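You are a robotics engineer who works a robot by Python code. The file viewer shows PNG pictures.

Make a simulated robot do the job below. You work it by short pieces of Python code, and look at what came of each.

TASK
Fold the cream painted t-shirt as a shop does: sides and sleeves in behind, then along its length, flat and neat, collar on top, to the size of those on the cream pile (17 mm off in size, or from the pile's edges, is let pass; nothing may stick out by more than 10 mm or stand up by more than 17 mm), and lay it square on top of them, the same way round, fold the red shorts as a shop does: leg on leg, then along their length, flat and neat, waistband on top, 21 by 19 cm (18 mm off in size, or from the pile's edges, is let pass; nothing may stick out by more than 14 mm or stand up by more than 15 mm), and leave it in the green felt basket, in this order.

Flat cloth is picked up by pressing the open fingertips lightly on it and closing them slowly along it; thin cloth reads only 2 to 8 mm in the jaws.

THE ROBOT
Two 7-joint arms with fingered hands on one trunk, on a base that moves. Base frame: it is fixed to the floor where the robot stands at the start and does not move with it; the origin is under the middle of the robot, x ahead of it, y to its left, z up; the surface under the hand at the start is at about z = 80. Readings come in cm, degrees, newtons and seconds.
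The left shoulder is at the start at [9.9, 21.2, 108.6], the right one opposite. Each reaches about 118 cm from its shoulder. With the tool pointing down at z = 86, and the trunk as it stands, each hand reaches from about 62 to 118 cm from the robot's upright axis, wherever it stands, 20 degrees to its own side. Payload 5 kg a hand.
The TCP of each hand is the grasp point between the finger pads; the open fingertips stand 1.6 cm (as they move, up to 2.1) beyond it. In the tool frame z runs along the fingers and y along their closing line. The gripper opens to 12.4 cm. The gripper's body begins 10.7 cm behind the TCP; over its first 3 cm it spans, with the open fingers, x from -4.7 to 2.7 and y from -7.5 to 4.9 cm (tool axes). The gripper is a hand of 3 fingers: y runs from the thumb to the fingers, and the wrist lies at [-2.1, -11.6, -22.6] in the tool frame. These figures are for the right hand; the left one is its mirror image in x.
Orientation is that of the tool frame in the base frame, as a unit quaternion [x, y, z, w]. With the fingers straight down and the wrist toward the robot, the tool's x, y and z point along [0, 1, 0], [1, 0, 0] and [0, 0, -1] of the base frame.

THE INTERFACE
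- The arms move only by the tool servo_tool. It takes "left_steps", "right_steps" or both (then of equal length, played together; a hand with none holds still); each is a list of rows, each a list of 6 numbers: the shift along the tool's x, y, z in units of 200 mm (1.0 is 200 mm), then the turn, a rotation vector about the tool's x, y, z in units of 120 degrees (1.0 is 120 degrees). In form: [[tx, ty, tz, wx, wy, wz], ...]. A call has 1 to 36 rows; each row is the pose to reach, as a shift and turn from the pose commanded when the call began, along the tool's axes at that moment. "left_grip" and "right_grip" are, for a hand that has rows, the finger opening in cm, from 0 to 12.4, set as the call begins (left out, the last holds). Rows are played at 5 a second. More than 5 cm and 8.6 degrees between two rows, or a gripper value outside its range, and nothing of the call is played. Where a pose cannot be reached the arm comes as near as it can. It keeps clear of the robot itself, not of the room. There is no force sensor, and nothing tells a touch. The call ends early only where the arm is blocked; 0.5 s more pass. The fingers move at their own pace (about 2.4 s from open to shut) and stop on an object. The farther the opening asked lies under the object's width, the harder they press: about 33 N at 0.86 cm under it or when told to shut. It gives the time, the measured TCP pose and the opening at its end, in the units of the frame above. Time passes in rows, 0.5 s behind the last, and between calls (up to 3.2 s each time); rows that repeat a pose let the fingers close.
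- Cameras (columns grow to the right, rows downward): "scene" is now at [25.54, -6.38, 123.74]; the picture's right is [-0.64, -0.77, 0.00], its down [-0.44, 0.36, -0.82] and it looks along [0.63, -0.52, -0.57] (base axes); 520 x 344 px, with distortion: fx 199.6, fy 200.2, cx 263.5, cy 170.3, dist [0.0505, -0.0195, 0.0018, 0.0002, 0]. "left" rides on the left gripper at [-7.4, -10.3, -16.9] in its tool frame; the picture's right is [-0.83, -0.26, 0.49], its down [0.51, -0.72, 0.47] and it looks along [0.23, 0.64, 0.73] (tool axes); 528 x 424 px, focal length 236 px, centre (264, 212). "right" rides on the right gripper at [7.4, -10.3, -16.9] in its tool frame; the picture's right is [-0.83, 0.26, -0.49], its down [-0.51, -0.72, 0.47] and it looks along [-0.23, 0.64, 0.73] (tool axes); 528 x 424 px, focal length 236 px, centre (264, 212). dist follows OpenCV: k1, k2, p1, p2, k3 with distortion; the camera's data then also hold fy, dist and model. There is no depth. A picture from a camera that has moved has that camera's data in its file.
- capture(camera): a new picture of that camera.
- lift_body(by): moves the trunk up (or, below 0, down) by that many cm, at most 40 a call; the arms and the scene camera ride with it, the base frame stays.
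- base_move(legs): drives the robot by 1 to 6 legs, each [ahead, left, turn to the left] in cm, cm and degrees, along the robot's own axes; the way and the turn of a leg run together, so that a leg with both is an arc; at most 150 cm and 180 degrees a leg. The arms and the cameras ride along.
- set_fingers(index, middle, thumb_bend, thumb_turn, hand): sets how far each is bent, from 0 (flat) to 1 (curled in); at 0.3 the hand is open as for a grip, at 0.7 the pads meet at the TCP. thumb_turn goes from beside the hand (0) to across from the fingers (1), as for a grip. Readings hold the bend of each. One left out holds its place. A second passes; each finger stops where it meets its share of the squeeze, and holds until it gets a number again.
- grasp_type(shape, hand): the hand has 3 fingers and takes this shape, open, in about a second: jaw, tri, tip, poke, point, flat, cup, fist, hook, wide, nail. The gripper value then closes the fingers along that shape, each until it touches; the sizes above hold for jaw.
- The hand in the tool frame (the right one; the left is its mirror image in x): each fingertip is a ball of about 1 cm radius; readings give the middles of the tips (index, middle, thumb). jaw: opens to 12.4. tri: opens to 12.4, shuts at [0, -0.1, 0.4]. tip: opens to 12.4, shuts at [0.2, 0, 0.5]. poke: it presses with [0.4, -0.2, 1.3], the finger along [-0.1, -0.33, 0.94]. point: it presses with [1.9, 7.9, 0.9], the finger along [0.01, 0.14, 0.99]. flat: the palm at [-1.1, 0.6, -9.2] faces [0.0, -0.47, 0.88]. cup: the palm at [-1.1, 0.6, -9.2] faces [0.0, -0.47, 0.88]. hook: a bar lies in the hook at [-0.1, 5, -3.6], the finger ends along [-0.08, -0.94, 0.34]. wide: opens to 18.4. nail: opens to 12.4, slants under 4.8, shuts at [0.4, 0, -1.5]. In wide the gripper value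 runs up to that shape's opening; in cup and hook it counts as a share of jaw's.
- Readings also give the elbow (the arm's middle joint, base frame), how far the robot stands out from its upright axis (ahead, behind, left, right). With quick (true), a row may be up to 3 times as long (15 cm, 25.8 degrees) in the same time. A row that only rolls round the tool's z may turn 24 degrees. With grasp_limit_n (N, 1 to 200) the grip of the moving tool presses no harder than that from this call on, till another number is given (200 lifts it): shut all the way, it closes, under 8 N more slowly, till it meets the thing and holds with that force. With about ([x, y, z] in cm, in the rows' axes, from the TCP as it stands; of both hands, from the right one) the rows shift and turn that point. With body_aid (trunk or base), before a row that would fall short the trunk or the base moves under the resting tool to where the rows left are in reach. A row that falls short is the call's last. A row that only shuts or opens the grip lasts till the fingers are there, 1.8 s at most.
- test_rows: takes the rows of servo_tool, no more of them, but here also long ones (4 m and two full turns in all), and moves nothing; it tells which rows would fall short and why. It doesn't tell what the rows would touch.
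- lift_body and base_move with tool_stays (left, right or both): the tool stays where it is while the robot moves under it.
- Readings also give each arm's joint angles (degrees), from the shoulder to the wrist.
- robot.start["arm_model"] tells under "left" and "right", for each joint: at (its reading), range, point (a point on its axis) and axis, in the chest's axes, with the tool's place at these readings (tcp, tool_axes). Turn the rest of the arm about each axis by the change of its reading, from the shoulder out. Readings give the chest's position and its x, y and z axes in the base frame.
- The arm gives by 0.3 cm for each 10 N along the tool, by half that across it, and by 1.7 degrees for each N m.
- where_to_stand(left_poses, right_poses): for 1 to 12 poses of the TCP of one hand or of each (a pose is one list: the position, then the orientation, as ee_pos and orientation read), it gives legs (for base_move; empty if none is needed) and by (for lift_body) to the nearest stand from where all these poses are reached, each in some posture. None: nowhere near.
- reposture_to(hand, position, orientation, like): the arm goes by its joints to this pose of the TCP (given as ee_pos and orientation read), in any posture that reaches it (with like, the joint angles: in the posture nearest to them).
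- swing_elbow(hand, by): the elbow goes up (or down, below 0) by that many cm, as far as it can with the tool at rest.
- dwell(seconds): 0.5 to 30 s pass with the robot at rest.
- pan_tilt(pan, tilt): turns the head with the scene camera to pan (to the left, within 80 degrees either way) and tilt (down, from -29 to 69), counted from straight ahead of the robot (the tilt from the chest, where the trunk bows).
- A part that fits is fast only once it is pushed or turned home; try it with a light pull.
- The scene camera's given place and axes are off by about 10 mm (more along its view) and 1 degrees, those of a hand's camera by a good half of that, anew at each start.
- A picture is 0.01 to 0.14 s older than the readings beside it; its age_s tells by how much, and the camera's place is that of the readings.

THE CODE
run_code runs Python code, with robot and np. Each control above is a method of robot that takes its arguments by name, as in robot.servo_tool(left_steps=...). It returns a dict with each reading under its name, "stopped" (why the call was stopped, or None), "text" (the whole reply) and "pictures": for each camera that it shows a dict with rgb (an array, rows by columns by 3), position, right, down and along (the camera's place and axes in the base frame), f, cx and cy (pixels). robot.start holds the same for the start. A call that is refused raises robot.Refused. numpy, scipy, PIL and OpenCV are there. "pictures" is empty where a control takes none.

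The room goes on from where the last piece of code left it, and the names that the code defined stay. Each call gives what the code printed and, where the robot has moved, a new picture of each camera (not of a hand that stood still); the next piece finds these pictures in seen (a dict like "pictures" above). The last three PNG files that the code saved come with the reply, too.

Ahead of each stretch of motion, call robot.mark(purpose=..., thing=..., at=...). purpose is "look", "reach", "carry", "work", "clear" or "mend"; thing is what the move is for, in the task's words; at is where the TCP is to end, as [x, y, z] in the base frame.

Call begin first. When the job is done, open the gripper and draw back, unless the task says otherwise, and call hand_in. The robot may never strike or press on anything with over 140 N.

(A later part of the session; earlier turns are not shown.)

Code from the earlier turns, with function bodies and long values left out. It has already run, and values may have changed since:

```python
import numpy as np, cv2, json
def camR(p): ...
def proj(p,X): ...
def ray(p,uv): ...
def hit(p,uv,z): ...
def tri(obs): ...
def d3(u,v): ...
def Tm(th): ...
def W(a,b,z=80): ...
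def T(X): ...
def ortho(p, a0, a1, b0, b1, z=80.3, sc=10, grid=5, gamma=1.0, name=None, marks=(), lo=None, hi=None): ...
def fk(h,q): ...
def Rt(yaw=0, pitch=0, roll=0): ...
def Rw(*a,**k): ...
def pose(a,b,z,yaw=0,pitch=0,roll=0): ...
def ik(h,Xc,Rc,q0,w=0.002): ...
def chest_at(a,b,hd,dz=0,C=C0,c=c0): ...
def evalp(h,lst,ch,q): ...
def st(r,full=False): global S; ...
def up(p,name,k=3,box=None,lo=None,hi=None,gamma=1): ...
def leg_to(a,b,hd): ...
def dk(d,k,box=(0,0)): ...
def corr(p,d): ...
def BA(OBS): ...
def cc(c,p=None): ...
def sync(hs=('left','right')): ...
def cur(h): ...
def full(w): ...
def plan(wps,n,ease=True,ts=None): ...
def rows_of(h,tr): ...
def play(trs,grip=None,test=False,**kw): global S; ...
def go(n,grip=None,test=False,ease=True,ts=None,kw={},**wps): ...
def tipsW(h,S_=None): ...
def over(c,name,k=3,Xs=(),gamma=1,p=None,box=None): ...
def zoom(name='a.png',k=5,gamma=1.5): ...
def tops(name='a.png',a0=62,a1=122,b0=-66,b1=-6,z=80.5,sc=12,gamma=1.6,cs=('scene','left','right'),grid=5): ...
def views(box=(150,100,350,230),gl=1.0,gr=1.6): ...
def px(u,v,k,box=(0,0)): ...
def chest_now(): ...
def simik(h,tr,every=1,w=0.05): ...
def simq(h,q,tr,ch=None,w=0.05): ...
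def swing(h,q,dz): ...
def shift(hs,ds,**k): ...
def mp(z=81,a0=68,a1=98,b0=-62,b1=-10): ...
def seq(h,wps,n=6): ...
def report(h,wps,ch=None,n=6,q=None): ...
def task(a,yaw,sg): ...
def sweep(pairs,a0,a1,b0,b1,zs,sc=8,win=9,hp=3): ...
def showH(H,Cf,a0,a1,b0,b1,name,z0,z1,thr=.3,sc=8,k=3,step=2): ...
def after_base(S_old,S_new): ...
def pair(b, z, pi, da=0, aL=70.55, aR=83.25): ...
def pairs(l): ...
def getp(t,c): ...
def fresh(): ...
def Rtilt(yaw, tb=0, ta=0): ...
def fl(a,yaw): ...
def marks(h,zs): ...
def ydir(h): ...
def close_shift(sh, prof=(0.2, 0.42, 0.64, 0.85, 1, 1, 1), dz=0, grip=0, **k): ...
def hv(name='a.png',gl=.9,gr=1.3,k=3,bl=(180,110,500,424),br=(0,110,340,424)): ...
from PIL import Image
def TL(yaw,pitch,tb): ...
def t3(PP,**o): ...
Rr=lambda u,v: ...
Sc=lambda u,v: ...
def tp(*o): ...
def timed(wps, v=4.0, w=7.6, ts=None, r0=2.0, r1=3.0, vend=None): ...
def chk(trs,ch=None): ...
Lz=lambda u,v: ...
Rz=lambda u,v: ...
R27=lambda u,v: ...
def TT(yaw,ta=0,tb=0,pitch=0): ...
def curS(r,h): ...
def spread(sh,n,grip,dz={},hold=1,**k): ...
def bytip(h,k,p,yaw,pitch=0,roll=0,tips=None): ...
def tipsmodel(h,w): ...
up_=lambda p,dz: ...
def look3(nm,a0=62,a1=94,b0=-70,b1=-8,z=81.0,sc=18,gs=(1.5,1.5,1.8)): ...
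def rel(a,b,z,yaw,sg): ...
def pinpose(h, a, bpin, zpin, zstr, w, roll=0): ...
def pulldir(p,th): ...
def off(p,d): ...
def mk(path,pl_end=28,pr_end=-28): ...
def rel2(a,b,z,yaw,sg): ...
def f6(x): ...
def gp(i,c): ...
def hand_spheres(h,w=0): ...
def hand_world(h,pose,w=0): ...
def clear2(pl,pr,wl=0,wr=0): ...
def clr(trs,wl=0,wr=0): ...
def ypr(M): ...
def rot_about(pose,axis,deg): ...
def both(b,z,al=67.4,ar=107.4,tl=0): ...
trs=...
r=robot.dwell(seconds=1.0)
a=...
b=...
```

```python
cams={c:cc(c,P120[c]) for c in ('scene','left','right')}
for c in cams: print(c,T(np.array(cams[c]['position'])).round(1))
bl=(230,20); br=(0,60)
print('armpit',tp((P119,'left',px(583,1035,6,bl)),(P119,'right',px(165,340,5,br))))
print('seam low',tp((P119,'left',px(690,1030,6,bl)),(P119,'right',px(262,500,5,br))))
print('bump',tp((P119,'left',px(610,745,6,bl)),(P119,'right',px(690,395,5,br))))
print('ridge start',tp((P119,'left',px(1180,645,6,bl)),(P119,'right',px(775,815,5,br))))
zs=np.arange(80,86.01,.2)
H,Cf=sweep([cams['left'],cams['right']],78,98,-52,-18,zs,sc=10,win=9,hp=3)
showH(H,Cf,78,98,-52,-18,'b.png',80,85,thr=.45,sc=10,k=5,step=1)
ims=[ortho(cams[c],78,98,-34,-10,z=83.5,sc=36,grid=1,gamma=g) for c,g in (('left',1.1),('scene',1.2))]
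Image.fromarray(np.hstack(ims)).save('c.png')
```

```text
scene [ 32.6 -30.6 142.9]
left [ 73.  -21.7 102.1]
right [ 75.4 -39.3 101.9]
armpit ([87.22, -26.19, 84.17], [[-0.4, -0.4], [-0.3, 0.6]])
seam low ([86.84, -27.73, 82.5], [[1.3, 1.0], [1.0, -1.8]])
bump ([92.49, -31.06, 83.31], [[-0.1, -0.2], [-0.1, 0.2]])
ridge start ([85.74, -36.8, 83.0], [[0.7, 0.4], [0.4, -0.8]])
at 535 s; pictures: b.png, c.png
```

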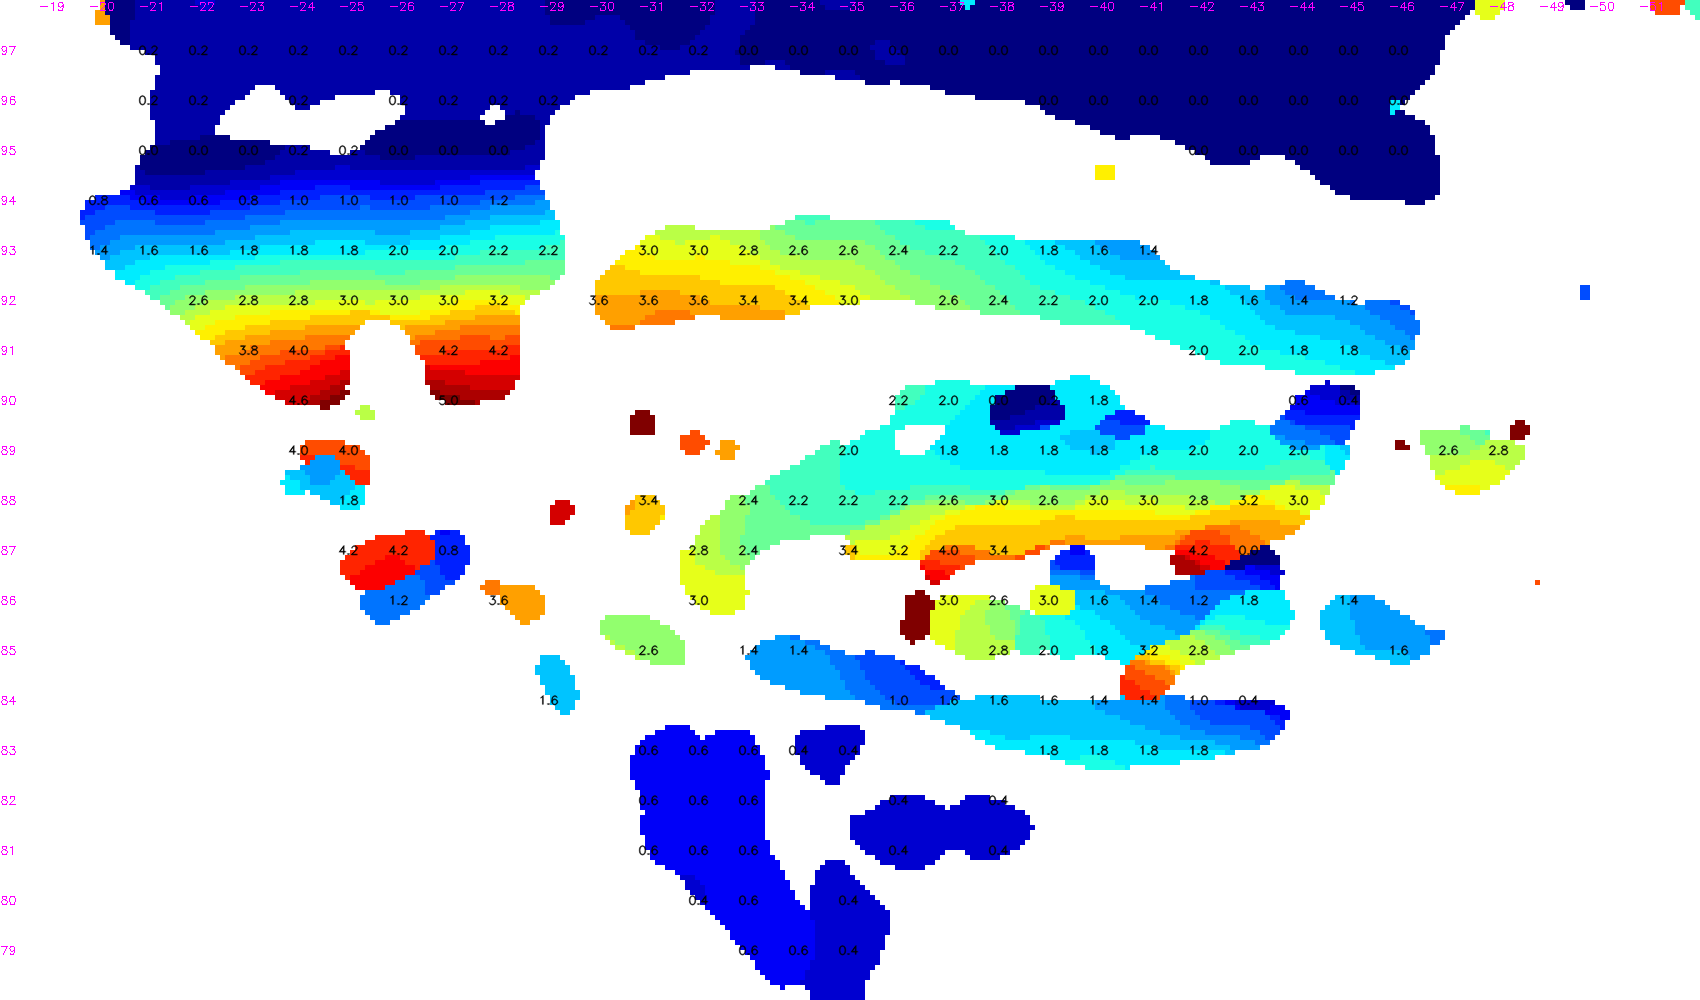

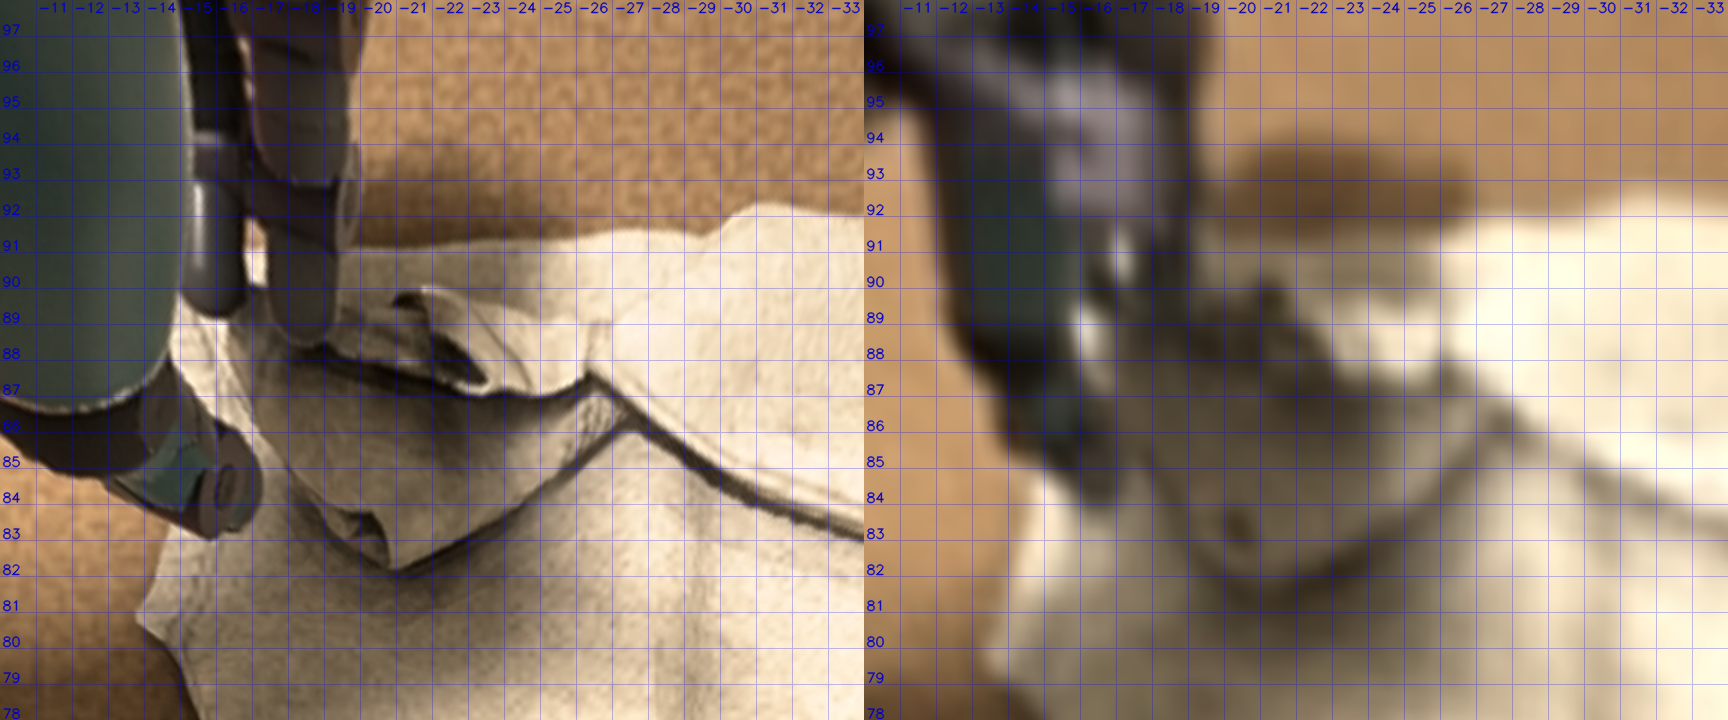

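```python
a=[over('left',None,12,gamma=.65,p=PP['left'],box=(220,195,300,290)) for PP in (P118,P120)]
Image.fromarray(np.hstack(a)).save('b.png')
a=[over('scene',None,16,gamma=.8,p=P120['scene'],box=(195,155,255,205)),over('scene',None,16,gamma=.8,p=P118['scene'],box=(215,160,275,210))]
Image.fromarray(np.hstack(a)).save('c.png')
print([T(x).round(1) for x in tipsW('left')])
```

```text
[array([ 88.1, -18.7,  85.2]), array([ 88.7, -16.5,  85.3]), array([ 83.5, -16.6,  85.3])]
at 535 s; pictures: b.png, c.png
```

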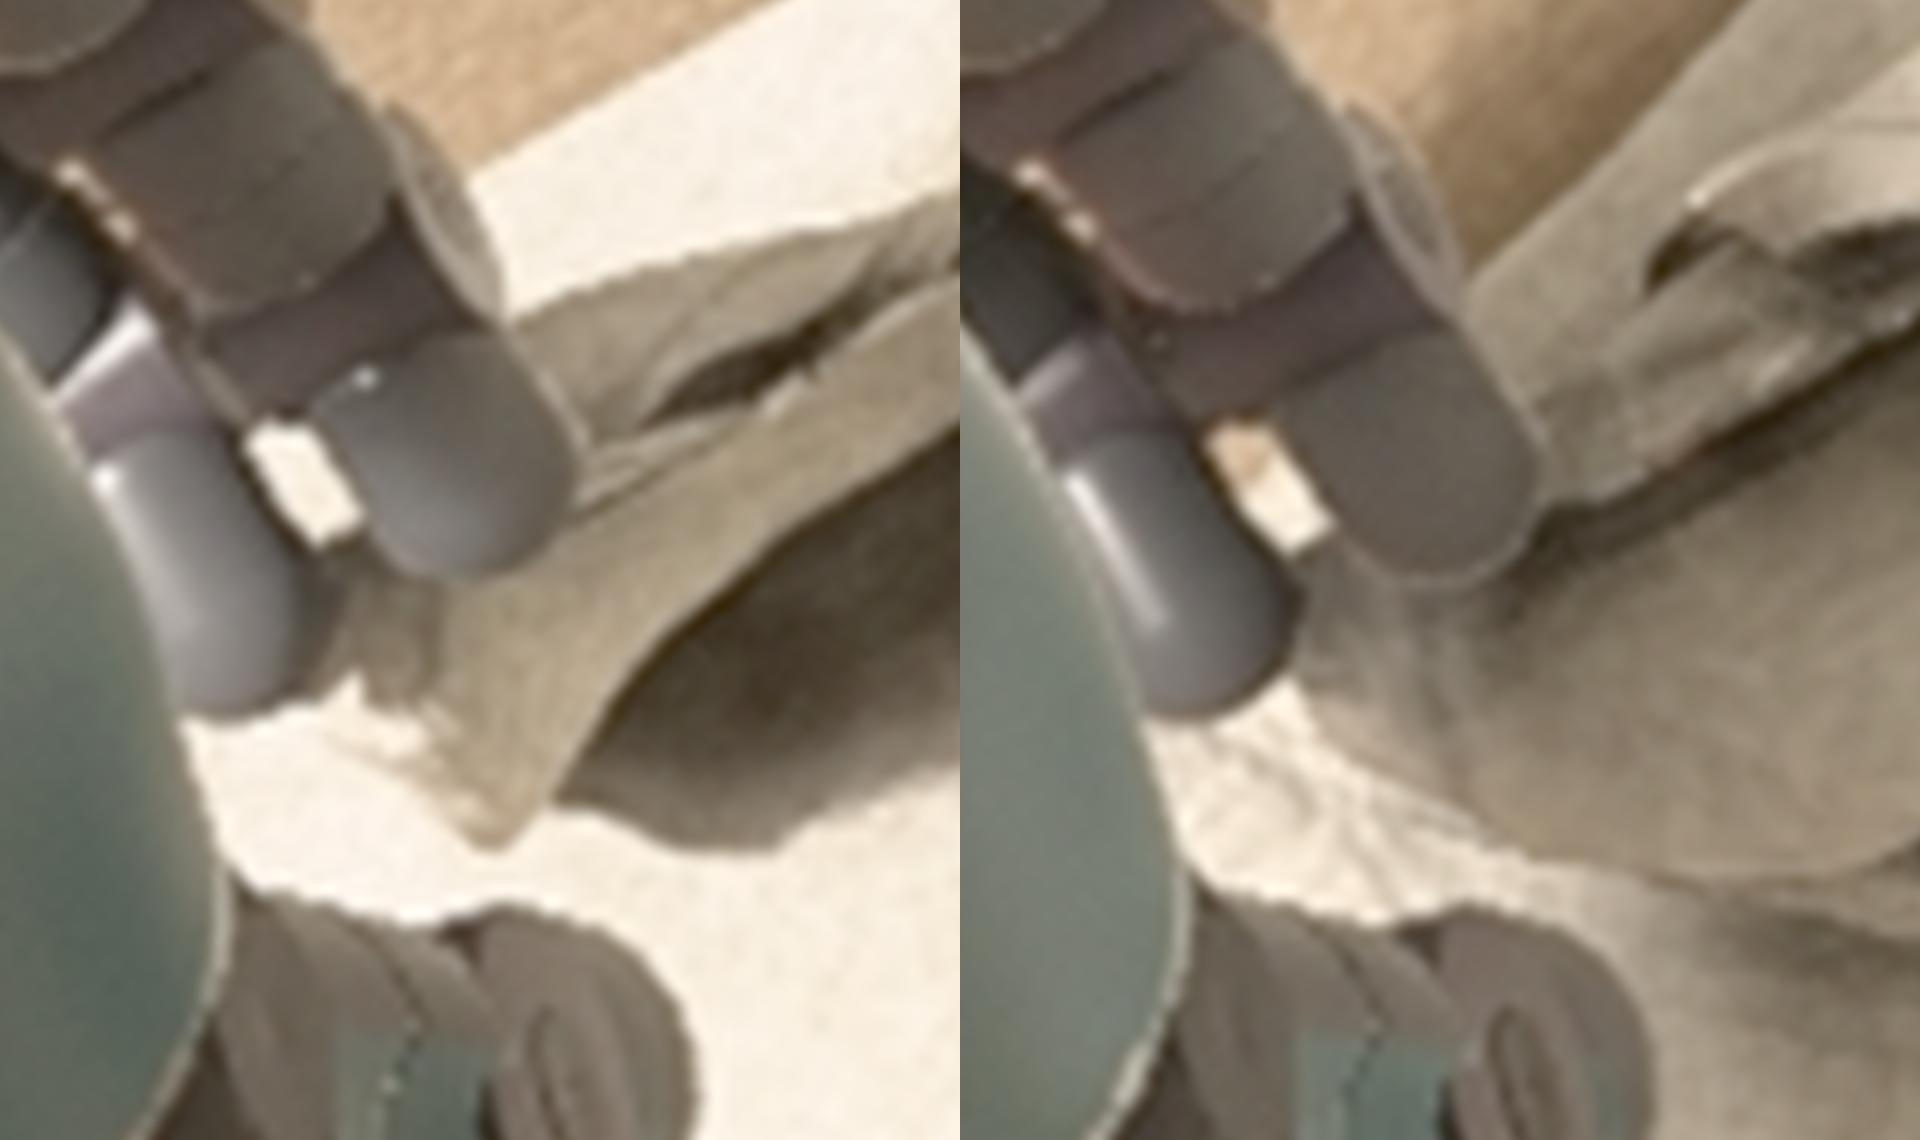

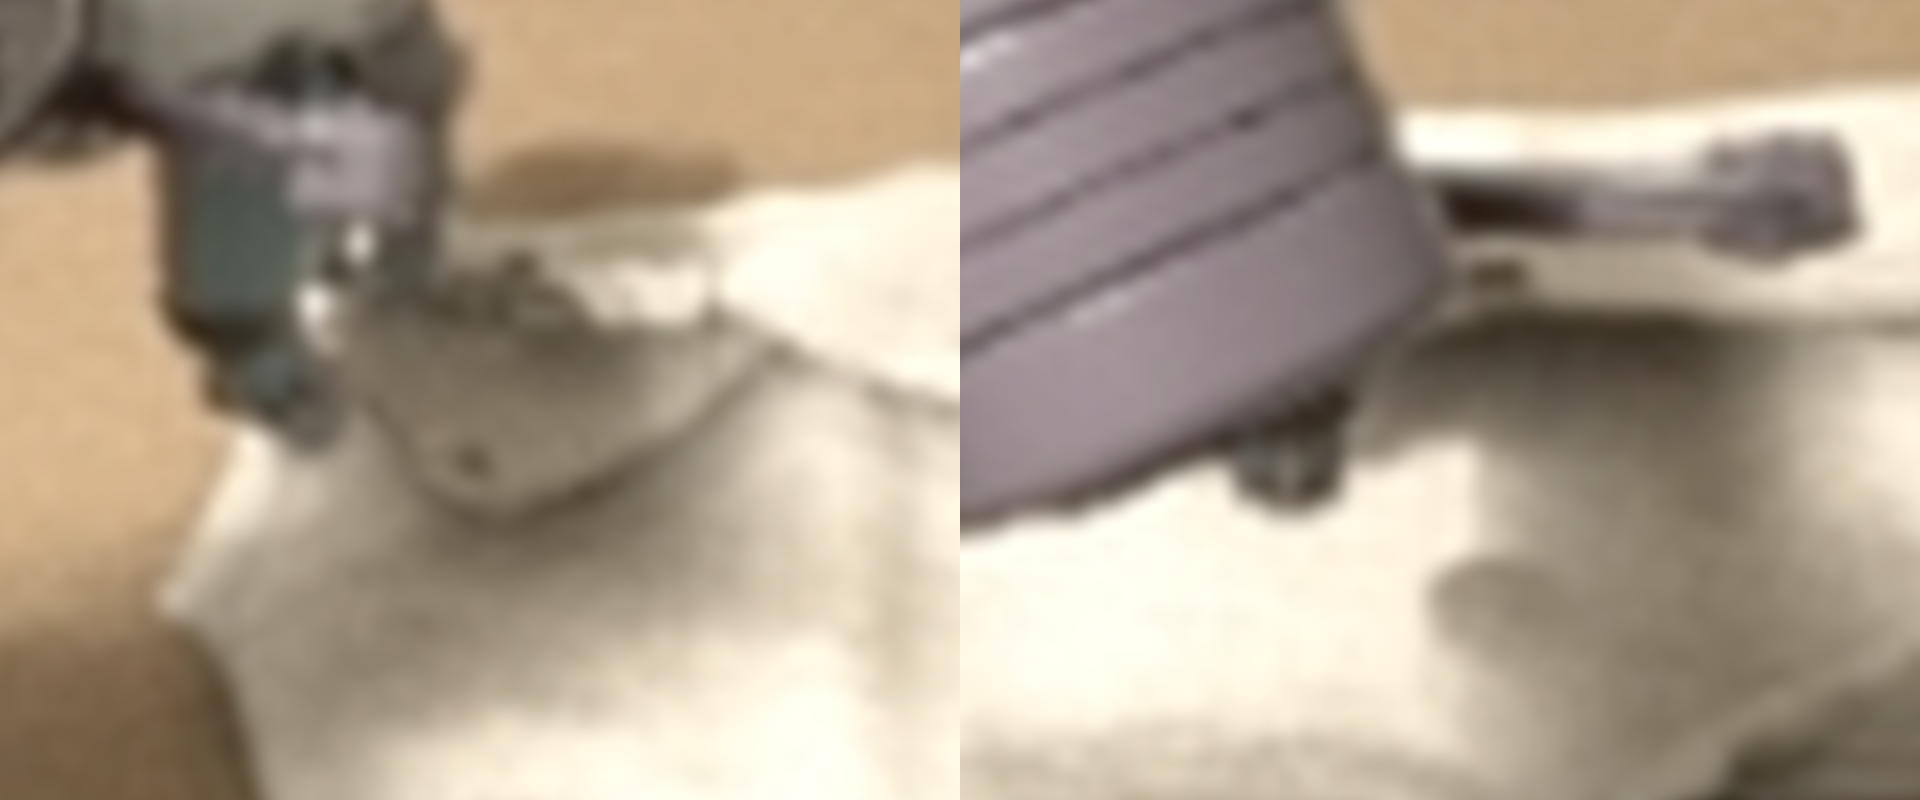

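```python
robot.mark(purpose='mend',thing='cream t-shirt: reopen the far side (cuff caught on a fingertip)',at=[float(x) for x in W(107,-23.6,85)])
trs=timed({'left':[(88.5,-21,89.5,-15,2,0),(95,-23.3,91.3,-15,2,0),(102,-23.6,89.2,-15,2,0),(106.8,-23.6,85.0,-15,2,0)],
           'right':[(86,-46.5,87.5,0,2,0),(86,-45,88.6,0,2,0),(86.5,-43,88.8,0,2,0),(87,-41,88.8,0,2,0)]},v=2.4,vend=1.0,ts=[.22,.5,.78,1])
chk(trs); play(trs)
look3('P121',70,114,-60,-8,z=81,sc=14)
```

```text
left 15 rows; maxstep 5.0 |q6|min 55.0 err 0.1 marg 38.0 end [ 85.  22. -65.  65.  44. -55.  27.] elb [ 58.   6. 108.]
right 15 rows; maxstep 1.0 |q6|min 72.0 err 0.0 marg 35.0 end [ 74.  39. -62. 107.  29. -79.  59.] elb [ 49. -79. 105.]
t 538.1 stopped None wall 28s ["left joints allow a turn about the tool's z of", "right joints allow a turn about the tool's z of"]
  left [106.78 -23.7   85.09] err [-0.02 -0.1   0.09] rot [-0.3  0.2 -0.1] w 3.01 tipz [84.66 84.73 84.7 ] tips [[-0.83, 2.36, 0.52], [1.49, 2.38, 0.46], [0.01, -2.62, 0.29]] elb [ 58.   6. 108.] q [ 84.  22. -64.  65.  43. -55.  28.]
  right [ 86.9  -41.14  88.81] err [-0.1  -0.14  0.01] rot [0.2 0.  0.2] w 2.66 tipz [88.34 88.39 88.3 ] tips [[0.8, 2.36, 0.55], [-1.53, 2.42, 0.5], [-0.02, -2.52, 0.43]] elb [ 49. -79. 105.] q [ 74.  39. -61. 107.  29. -79.  59.]
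at 538 s; pictures: scene, right, left, a.png
```

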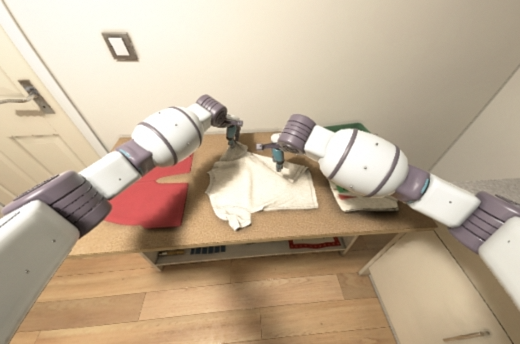

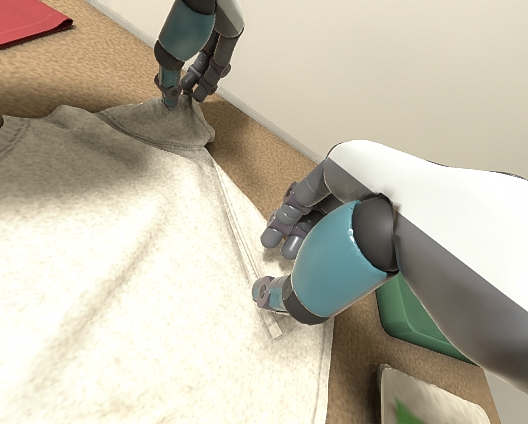

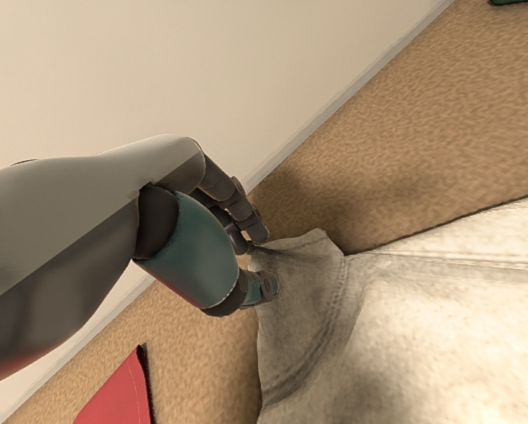

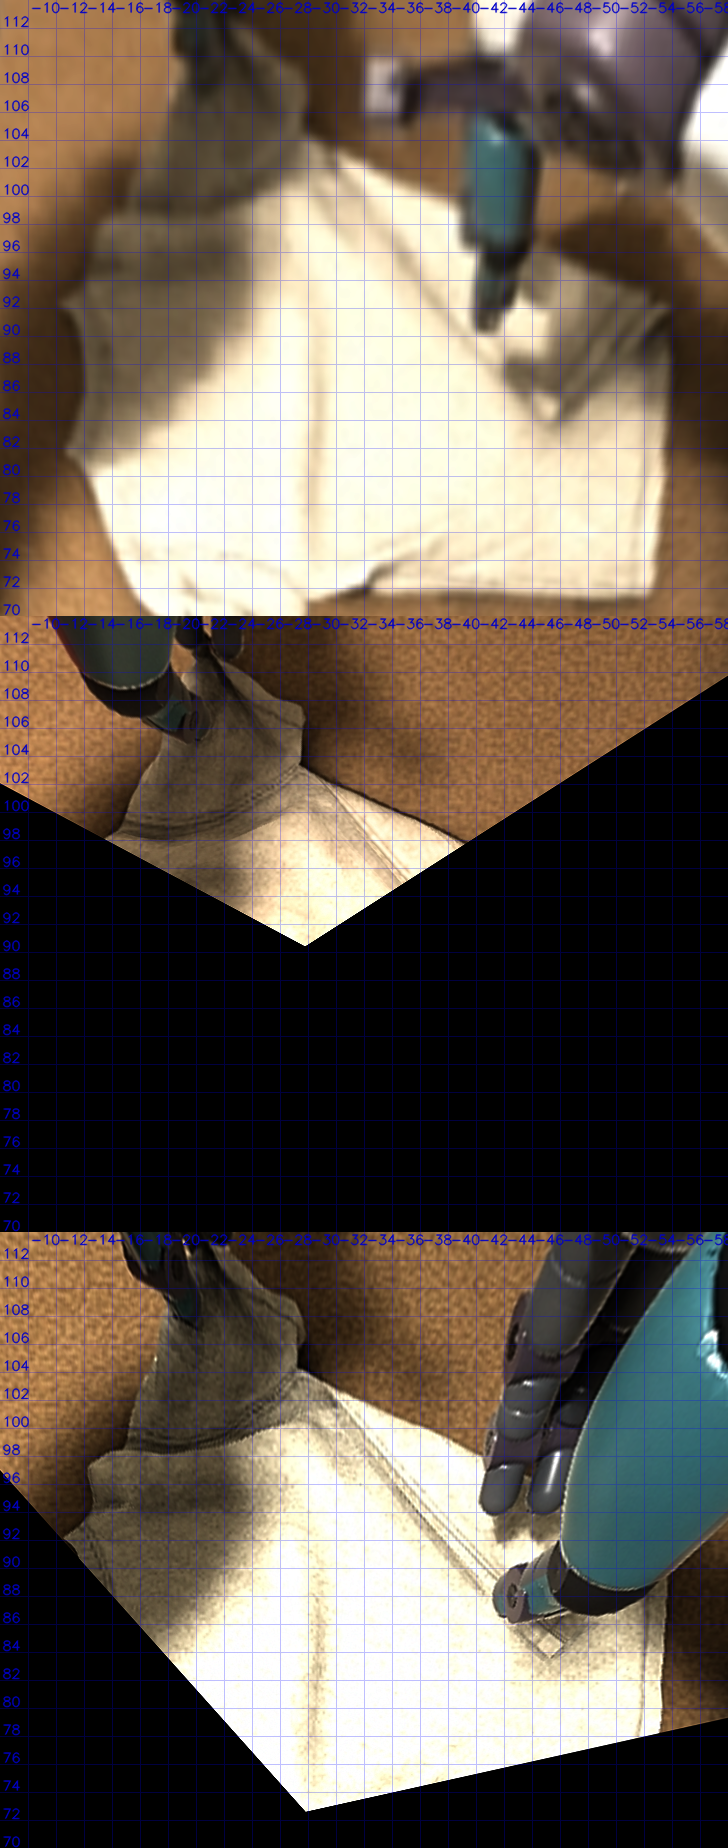

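```python
trs=timed({'left':[(104,-24.3,89.8,-15,2,0),(100.2,-24.8,93.6,-15,2,0)],'right':[(88.5,-37,87,0,1,0),(89.8,-34.6,83.6,0,0,0)]},v=2.2,vend=1.0)
chk(trs); clr(trs,3,1); r=play(trs,test=True)
if 'every row is in reach' in r['text']:
    play(trs,grip={'right':1.0})
    look3('P122',76,112,-60,-16,z=81,sc=16)
```

```text
left 9 rows; maxstep 3.0 |q6|min 56.0 err 0.0 marg 45.0 end [ 86.  28. -63.  84.  43. -67.  36.] elb [ 57.  11. 110.]
right 9 rows; maxstep 2.0 |q6|min 77.0 err 0.0 marg 36.0 end [ 74.  30. -64.  97.  26. -77.  59.] elb [ 52. -72. 103.]
hand clearance 5.0
every row is in reach
left fingertips at the last pose, as now bent (base frame): [[83.2, -64.8, 93.3], [84.7, -63.0, 93.3], [79.8, -61.1, 93.3]]
right fingertips at the last pose, as now bent (base frame): [[71.0, -67.9, 83.2], [70.1, -70.1, 83.2], [66.2, -66.6, 83.3]]
t 540.4 stopped None wall 15s ["left joints allow a turn about the tool's z of", "right joints allow a turn about the tool's z of"]
  left [100.11 -24.99  93.75] err [-0.09 -0.19  0.15] rot [-0.3  0.2 -0.1] w 3.01 tipz [93.32 93.39 93.36] tips [[-0.83, 2.36, 0.52], [1.49, 2.38, 0.46], [0.01, -2.62, 0.29]] elb [ 57.  10. 110.] q [ 85.  28. -63.  84.  42. -67.  36.]
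  right [ 89.71 -34.6   83.65] err [-0.09  0.    0.05] rot [ 0.1  0.1 -0.1] w 0.91 tipz [83.12 83.11 83.19] tips [[0.87, 1.54, 0.53], [-1.53, 1.48, 0.54], [0.04, -1.54, 0.46]] elb [ 52. -72. 103.] q [ 74.  30. -64.  97.  26. -77.  59.]
at 541 s; pictures: scene, right, left, a.png
```

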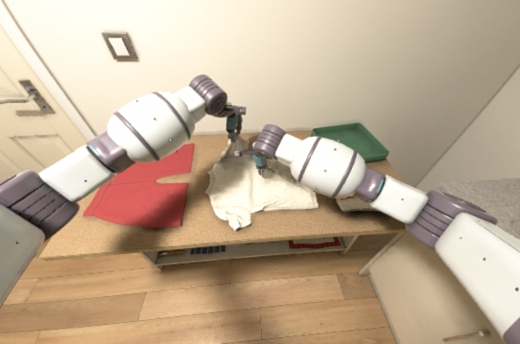

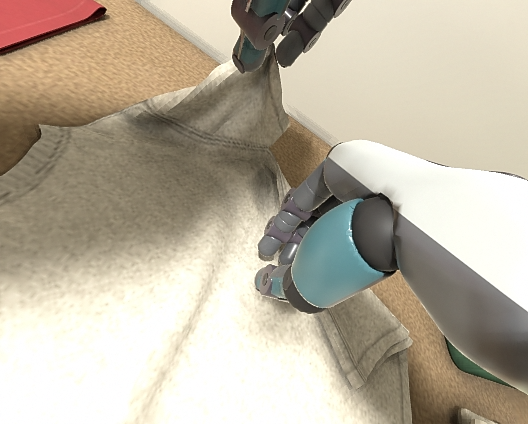

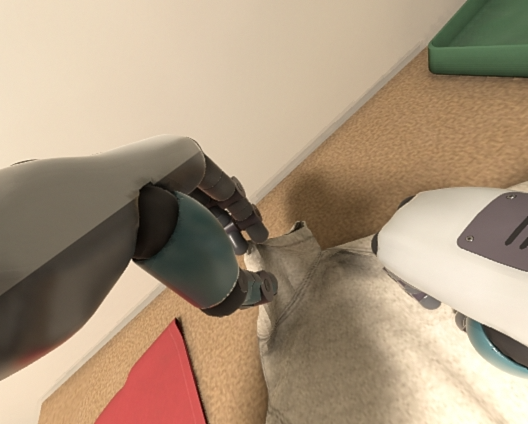

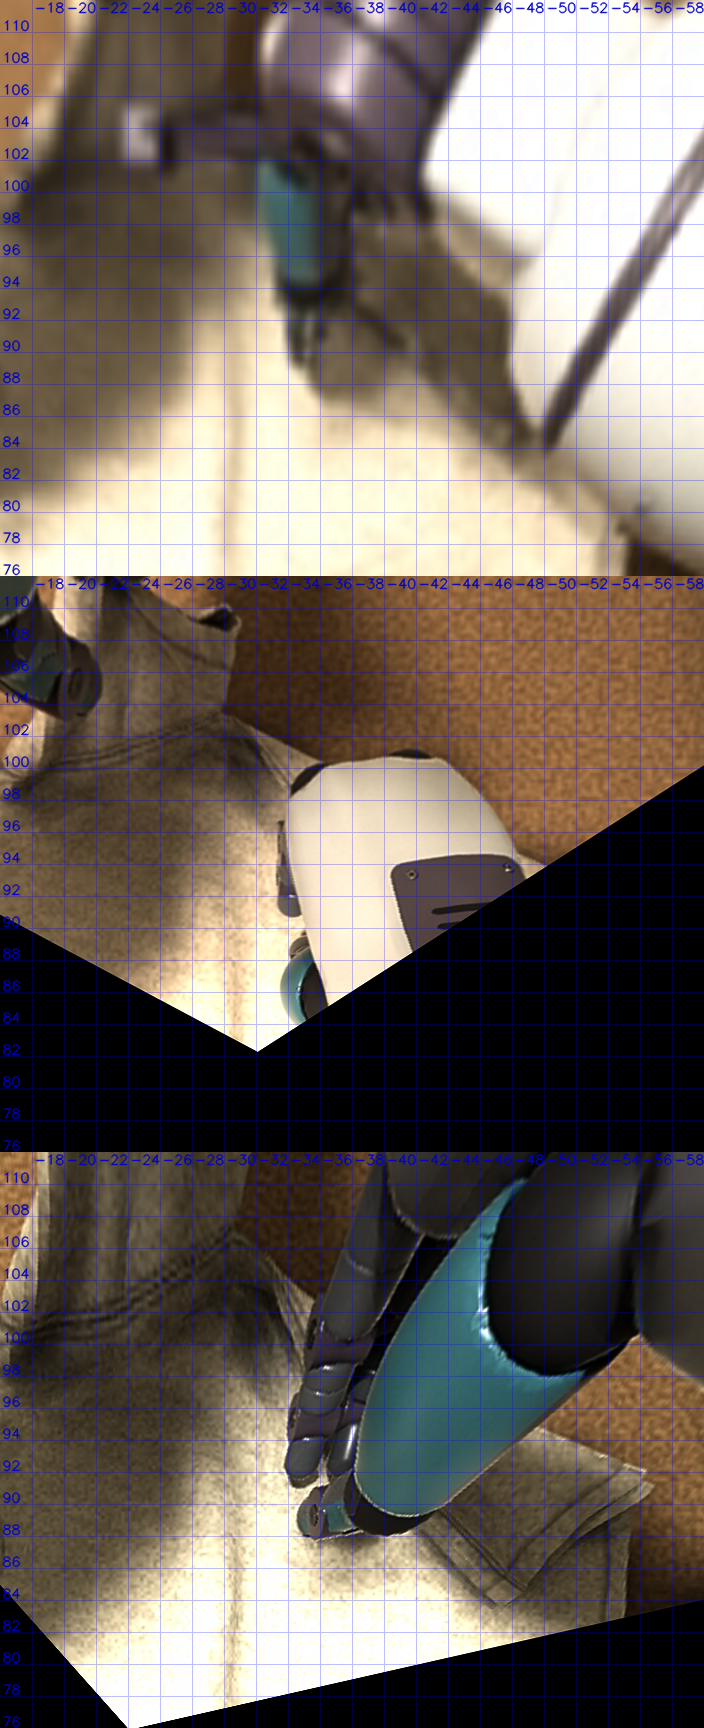

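```python
trs=timed({'left':[(98.8,-25,96.6,-15,2,0),(98.9,-25,96.8,-15,2,0),(99.5,-25,96,-15,2,0),(102.3,-24.5,92.5,-15,2,0),(105.3,-24,88,-15,2,0),(106.8,-23.6,85.3,-15,2,0)],
 'right':[(91.6,-34.6,82.1,0,0,0),(93.2,-39,81.9,0,0,0),(95.2,-44,81.9,0,0,0),(98.2,-49,81.9,0,0,0),(101.5,-52.3,81.9,0,0,0),(104,-53.3,82.0,0,0,0)]},v=1.8,ts=[.17,.34,.52,.71,.88,1])
chk(trs); clr(trs,3,1); r=play(trs,test=True)
if 'every row is in reach' in r['text']:
    play(trs)
    look3('P123',70,114,-60,-8,z=80.7,sc=14)
```

```text
left 19 rows; maxstep 3.0 |q6|min 55.0 err 0.0 marg 45.0 end [ 84.  22. -64.  65.  44. -55.  27.] elb [ 58.   6. 108.]
right 19 rows; maxstep 2.0 |q6|min 58.0 err 0.0 marg 38.0 end [ 79.  34. -61.  72.  40. -58.  37.] elb [ 53. -75. 107.]
hand clearance 5.3
every row is in reach
left fingertips at the last pose, as now bent (base frame): [[89.8, -66.3, 85.0], [91.2, -64.5, 85.0], [86.4, -62.6, 85.0]]
right fingertips at the last pose, as now bent (base frame): [[75.8, -90.3, 81.6], [74.8, -92.5, 81.6], [72.7, -89.8, 81.7]]
t 544.8 stopped None wall 36s ["left joints allow a turn about the tool's z of", "right joints allow a turn about the tool's z of"]
  left [106.65 -23.58  85.42] err [-0.15  0.02  0.12] rot [-0.3  0.2 -0.1] w 3.01 tipz [84.99 85.06 85.03] tips [[-0.83, 2.36, 0.52], [1.49, 2.38, 0.46], [0.01, -2.62, 0.29]] elb [ 58.   6. 109.] q [ 85.  22. -65.  66.  44. -55.  28.]
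  right [104.   -53.41  82.08] err [ 0.   -0.11  0.08] rot [ 0.1  0.1 -0.1] w 0.92 tipz [81.51 81.63 81.65] tips [[0.72, 1.45, 0.57], [-1.68, 1.43, 0.45], [0.03, -1.66, 0.43]] elb [ 53. -75. 107.] q [ 79.  34. -61.  72.  40. -58.  37.]
at 545 s; pictures: scene, right, left, a.png
```

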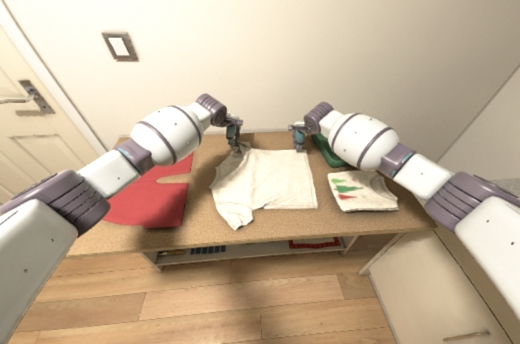

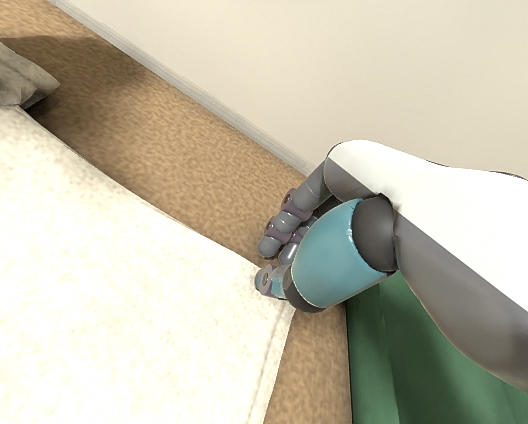

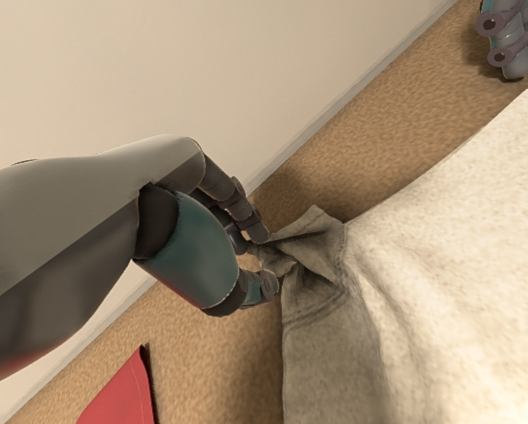

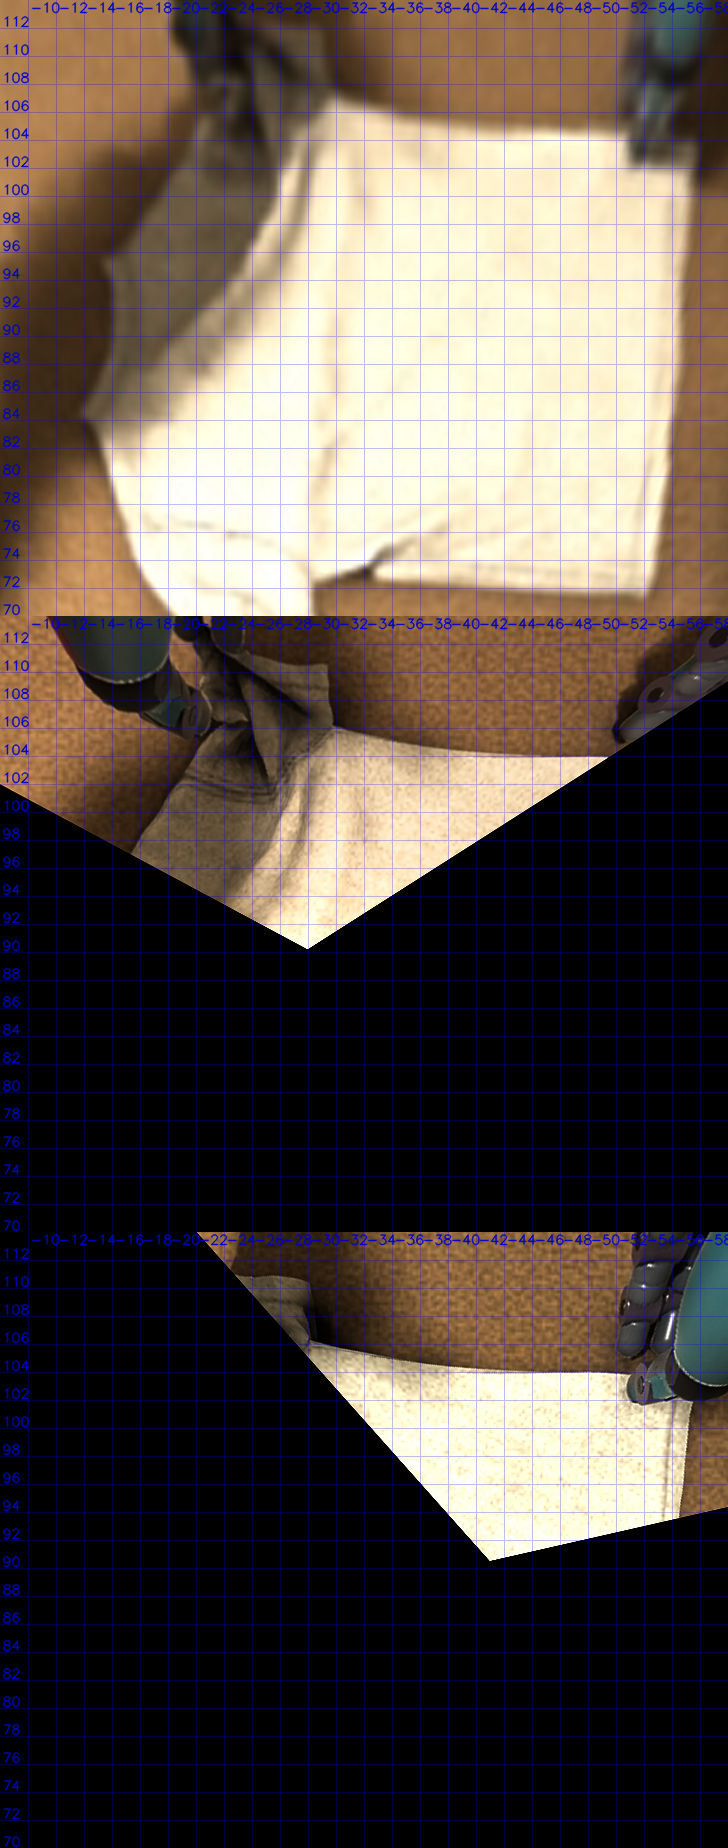

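```python
robot.mark(purpose='reach',thing='cream t-shirt: far hem corner',at=[float(x) for x in W(103.3,-54.6,81.4)])
R0=np.array((103.3,-54.6,81.35,0,2,0.)); cr=cur('right'); cl=cur('left')
rr=[cr+[0,-.2,.6,0,.5,0],cr+[-.3,-.7,1.0,0,1,0],R0+[0,0,1.4,0,0,0],R0+[0,0,.8,0,0,0],R0+[0,0,.3,0,0,0],R0]
rl=[cl+np.array([2.2,-2.0,0,0,0,0])*f for f in (.1,.3,.55,.8,.95,1)]
play({'right':rr,'left':rl},grip={'right':3.6})
c0=cur('right')
play({'right':[c0+np.r_[-1.0*f,0,.15*f,0,-3*min(1,2*f),0] for f in (.2,.42,.64,.85,1,1,1)]+[c0+[-.8,0,.8,0,-2,0],c0+[-.6,0,1.8,0,0,0]]},grip=0,grasp_limit_n=10)
look3('P124',70,114,-60,-8,z=80.7,sc=14)
```

```text
t 546.5 stopped None wall 18s ["left joints allow a turn about the tool's z of", "right joints allow a turn about the tool's z of"]
  right [103.29 -54.83  81.81] err [-0.01 -0.23  0.46] rot [ 0.3 -0.1 -0.1] w 3.38 tipz [81.44 81.37 81.35] tips [[0.77, 2.72, 0.45], [-1.55, 2.8, 0.53], [0.05, -2.78, 0.38]] elb [ 52. -77. 107.] q [ 77.  36. -60.  74.  38. -56.  38.]
  left [109.01 -25.69  85.4 ] err [ 0.01 -0.09  0.1 ] rot [-0.1  0.1  0. ] w 3.01 tipz [84.96 85.03 85.01] tips [[-0.83, 2.36, 0.52], [1.49, 2.38, 0.46], [0.01, -2.62, 0.29]] elb [ 60.   2. 109.] q [ 86.  18. -65.  59.  44. -54.  26.]
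t 548.9 stopped None wall 30s ["right joints allow a turn about the tool's z of"]
  right [102.66 -54.85  83.21] err [-0.04 -0.25  0.06] rot [ 0.1 -0.2 -0.1] w 0.0 tipz [82.77 82.82 82.8 ] tips [[0.82, 0.45, 0.45], [-1.55, 0.23, 0.4], [-0.18, -1.25, 0.37]] elb [ 51. -78. 107.] q [ 78.  37. -60.  77.  39. -58.  39.]
at 549 s; pictures: scene, right, left, a.png
```

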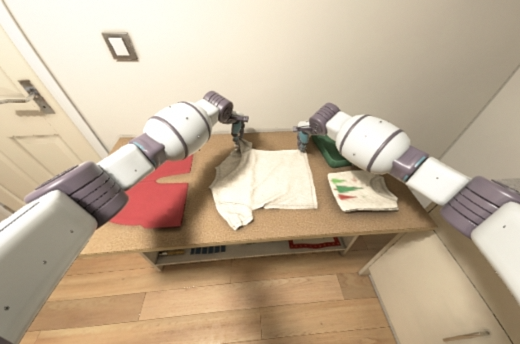

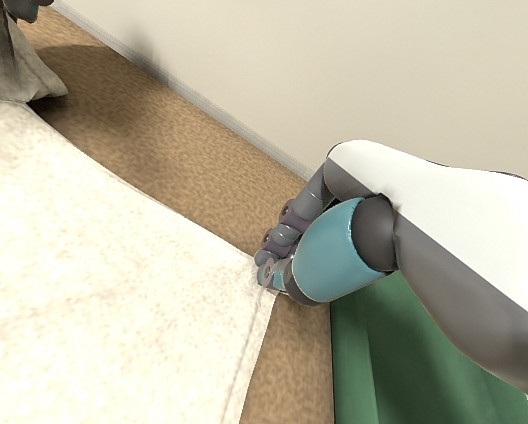

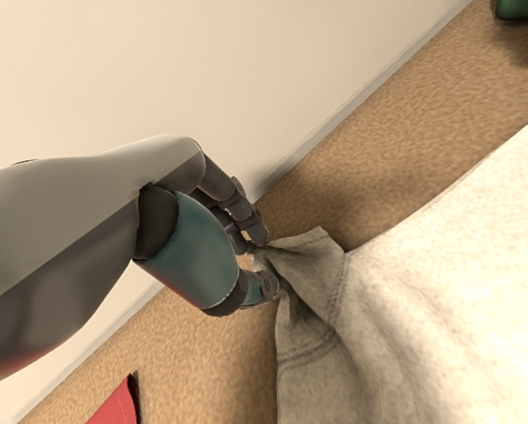

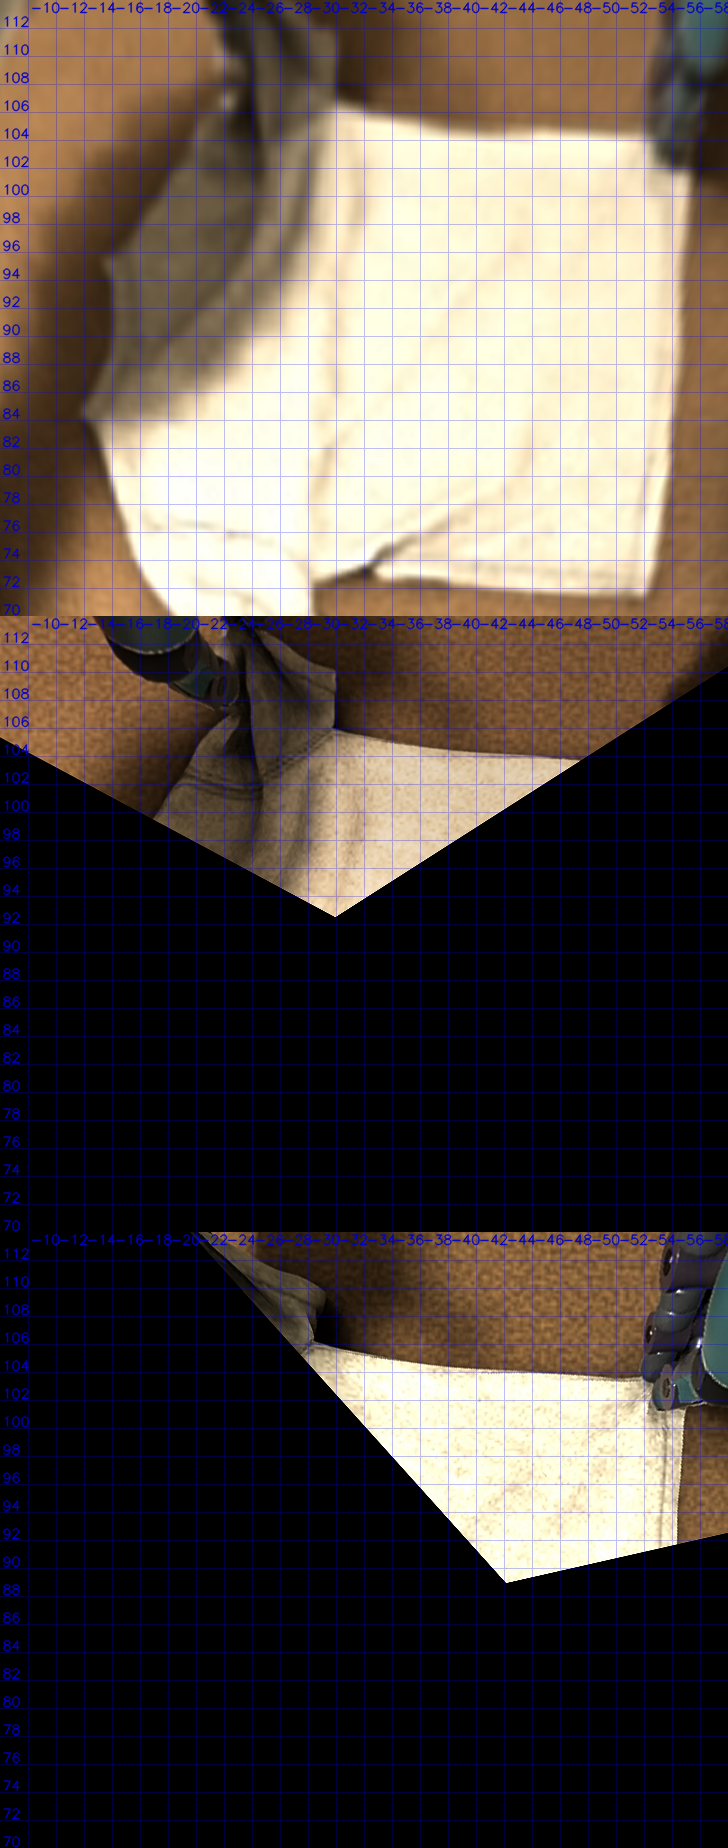

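```python
robot.mark(purpose='work',thing='cream t-shirt: fold far side and sleeve in',at=[float(x) for x in W(82.3,-25,83)])
trs=timed({'left':[(104.6,-25.3,89.6,-12,1,0),(95.6,-25,92.2,-6,-2,0),(87.3,-24.8,88.6,0,-6,0),(82.5,-24.7,83.3,4,-10,0)],
           'right':[(101,-54.8,85.0,0,10,0),(96.8,-54.7,86.4,0,20,0),(93.2,-54.6,85.1,0,31,0),(90.9,-54.5,83.0,0,38,0)]},v=2.2,w=5,vend=0.8,ts=[.2,.48,.77,1])
chk(trs); play(trs); look3('P125',66,104,-60,-6,z=81,sc=16)
```

```text
left 19 rows; maxstep 5.0 |q6|min 55.0 err 0.1 marg 29.0 end [ 74.  33. -66. 103.  35. -86.  65.] elb [ 51.  14. 104.]
right 19 rows; maxstep 5.0 |q6|min 44.0 err 0.1 marg 39.0 end [ 47.  47. -48. 105. -22. -44.  78.] elb [ 34. -85.  98.]
t 553.6 stopped None wall 64s ["left joints allow a turn about the tool's z of", "right joints allow a turn about the tool's z of"]
  left [ 82.42 -24.67  83.34] err [-0.08  0.03  0.04] rot [-0.3  0.1  0. ] w 3.01 tipz [82.43 82.49 83.5 ] tips [[-0.83, 2.36, 0.52], [1.49, 2.38, 0.46], [0.01, -2.62, 0.29]] elb [ 51.  15. 104.] q [ 74.  33. -66. 104.  34. -86.  65.]
  right [ 90.87 -54.53  83.22] err [-0.03 -0.03  0.22] rot [ 0.3 -0.1 -0.1] w 0.0 tipz [83.02 83.03 82.31] tips [[0.87, 0.29, 0.47], [-1.48, 0.36, 0.53], [-0.04, -0.98, 0.39]] elb [ 34. -85.  99.] q [ 48.  48. -49. 106. -22. -44.  79.]
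at 554 s; pictures: scene, right, left, a.png
```

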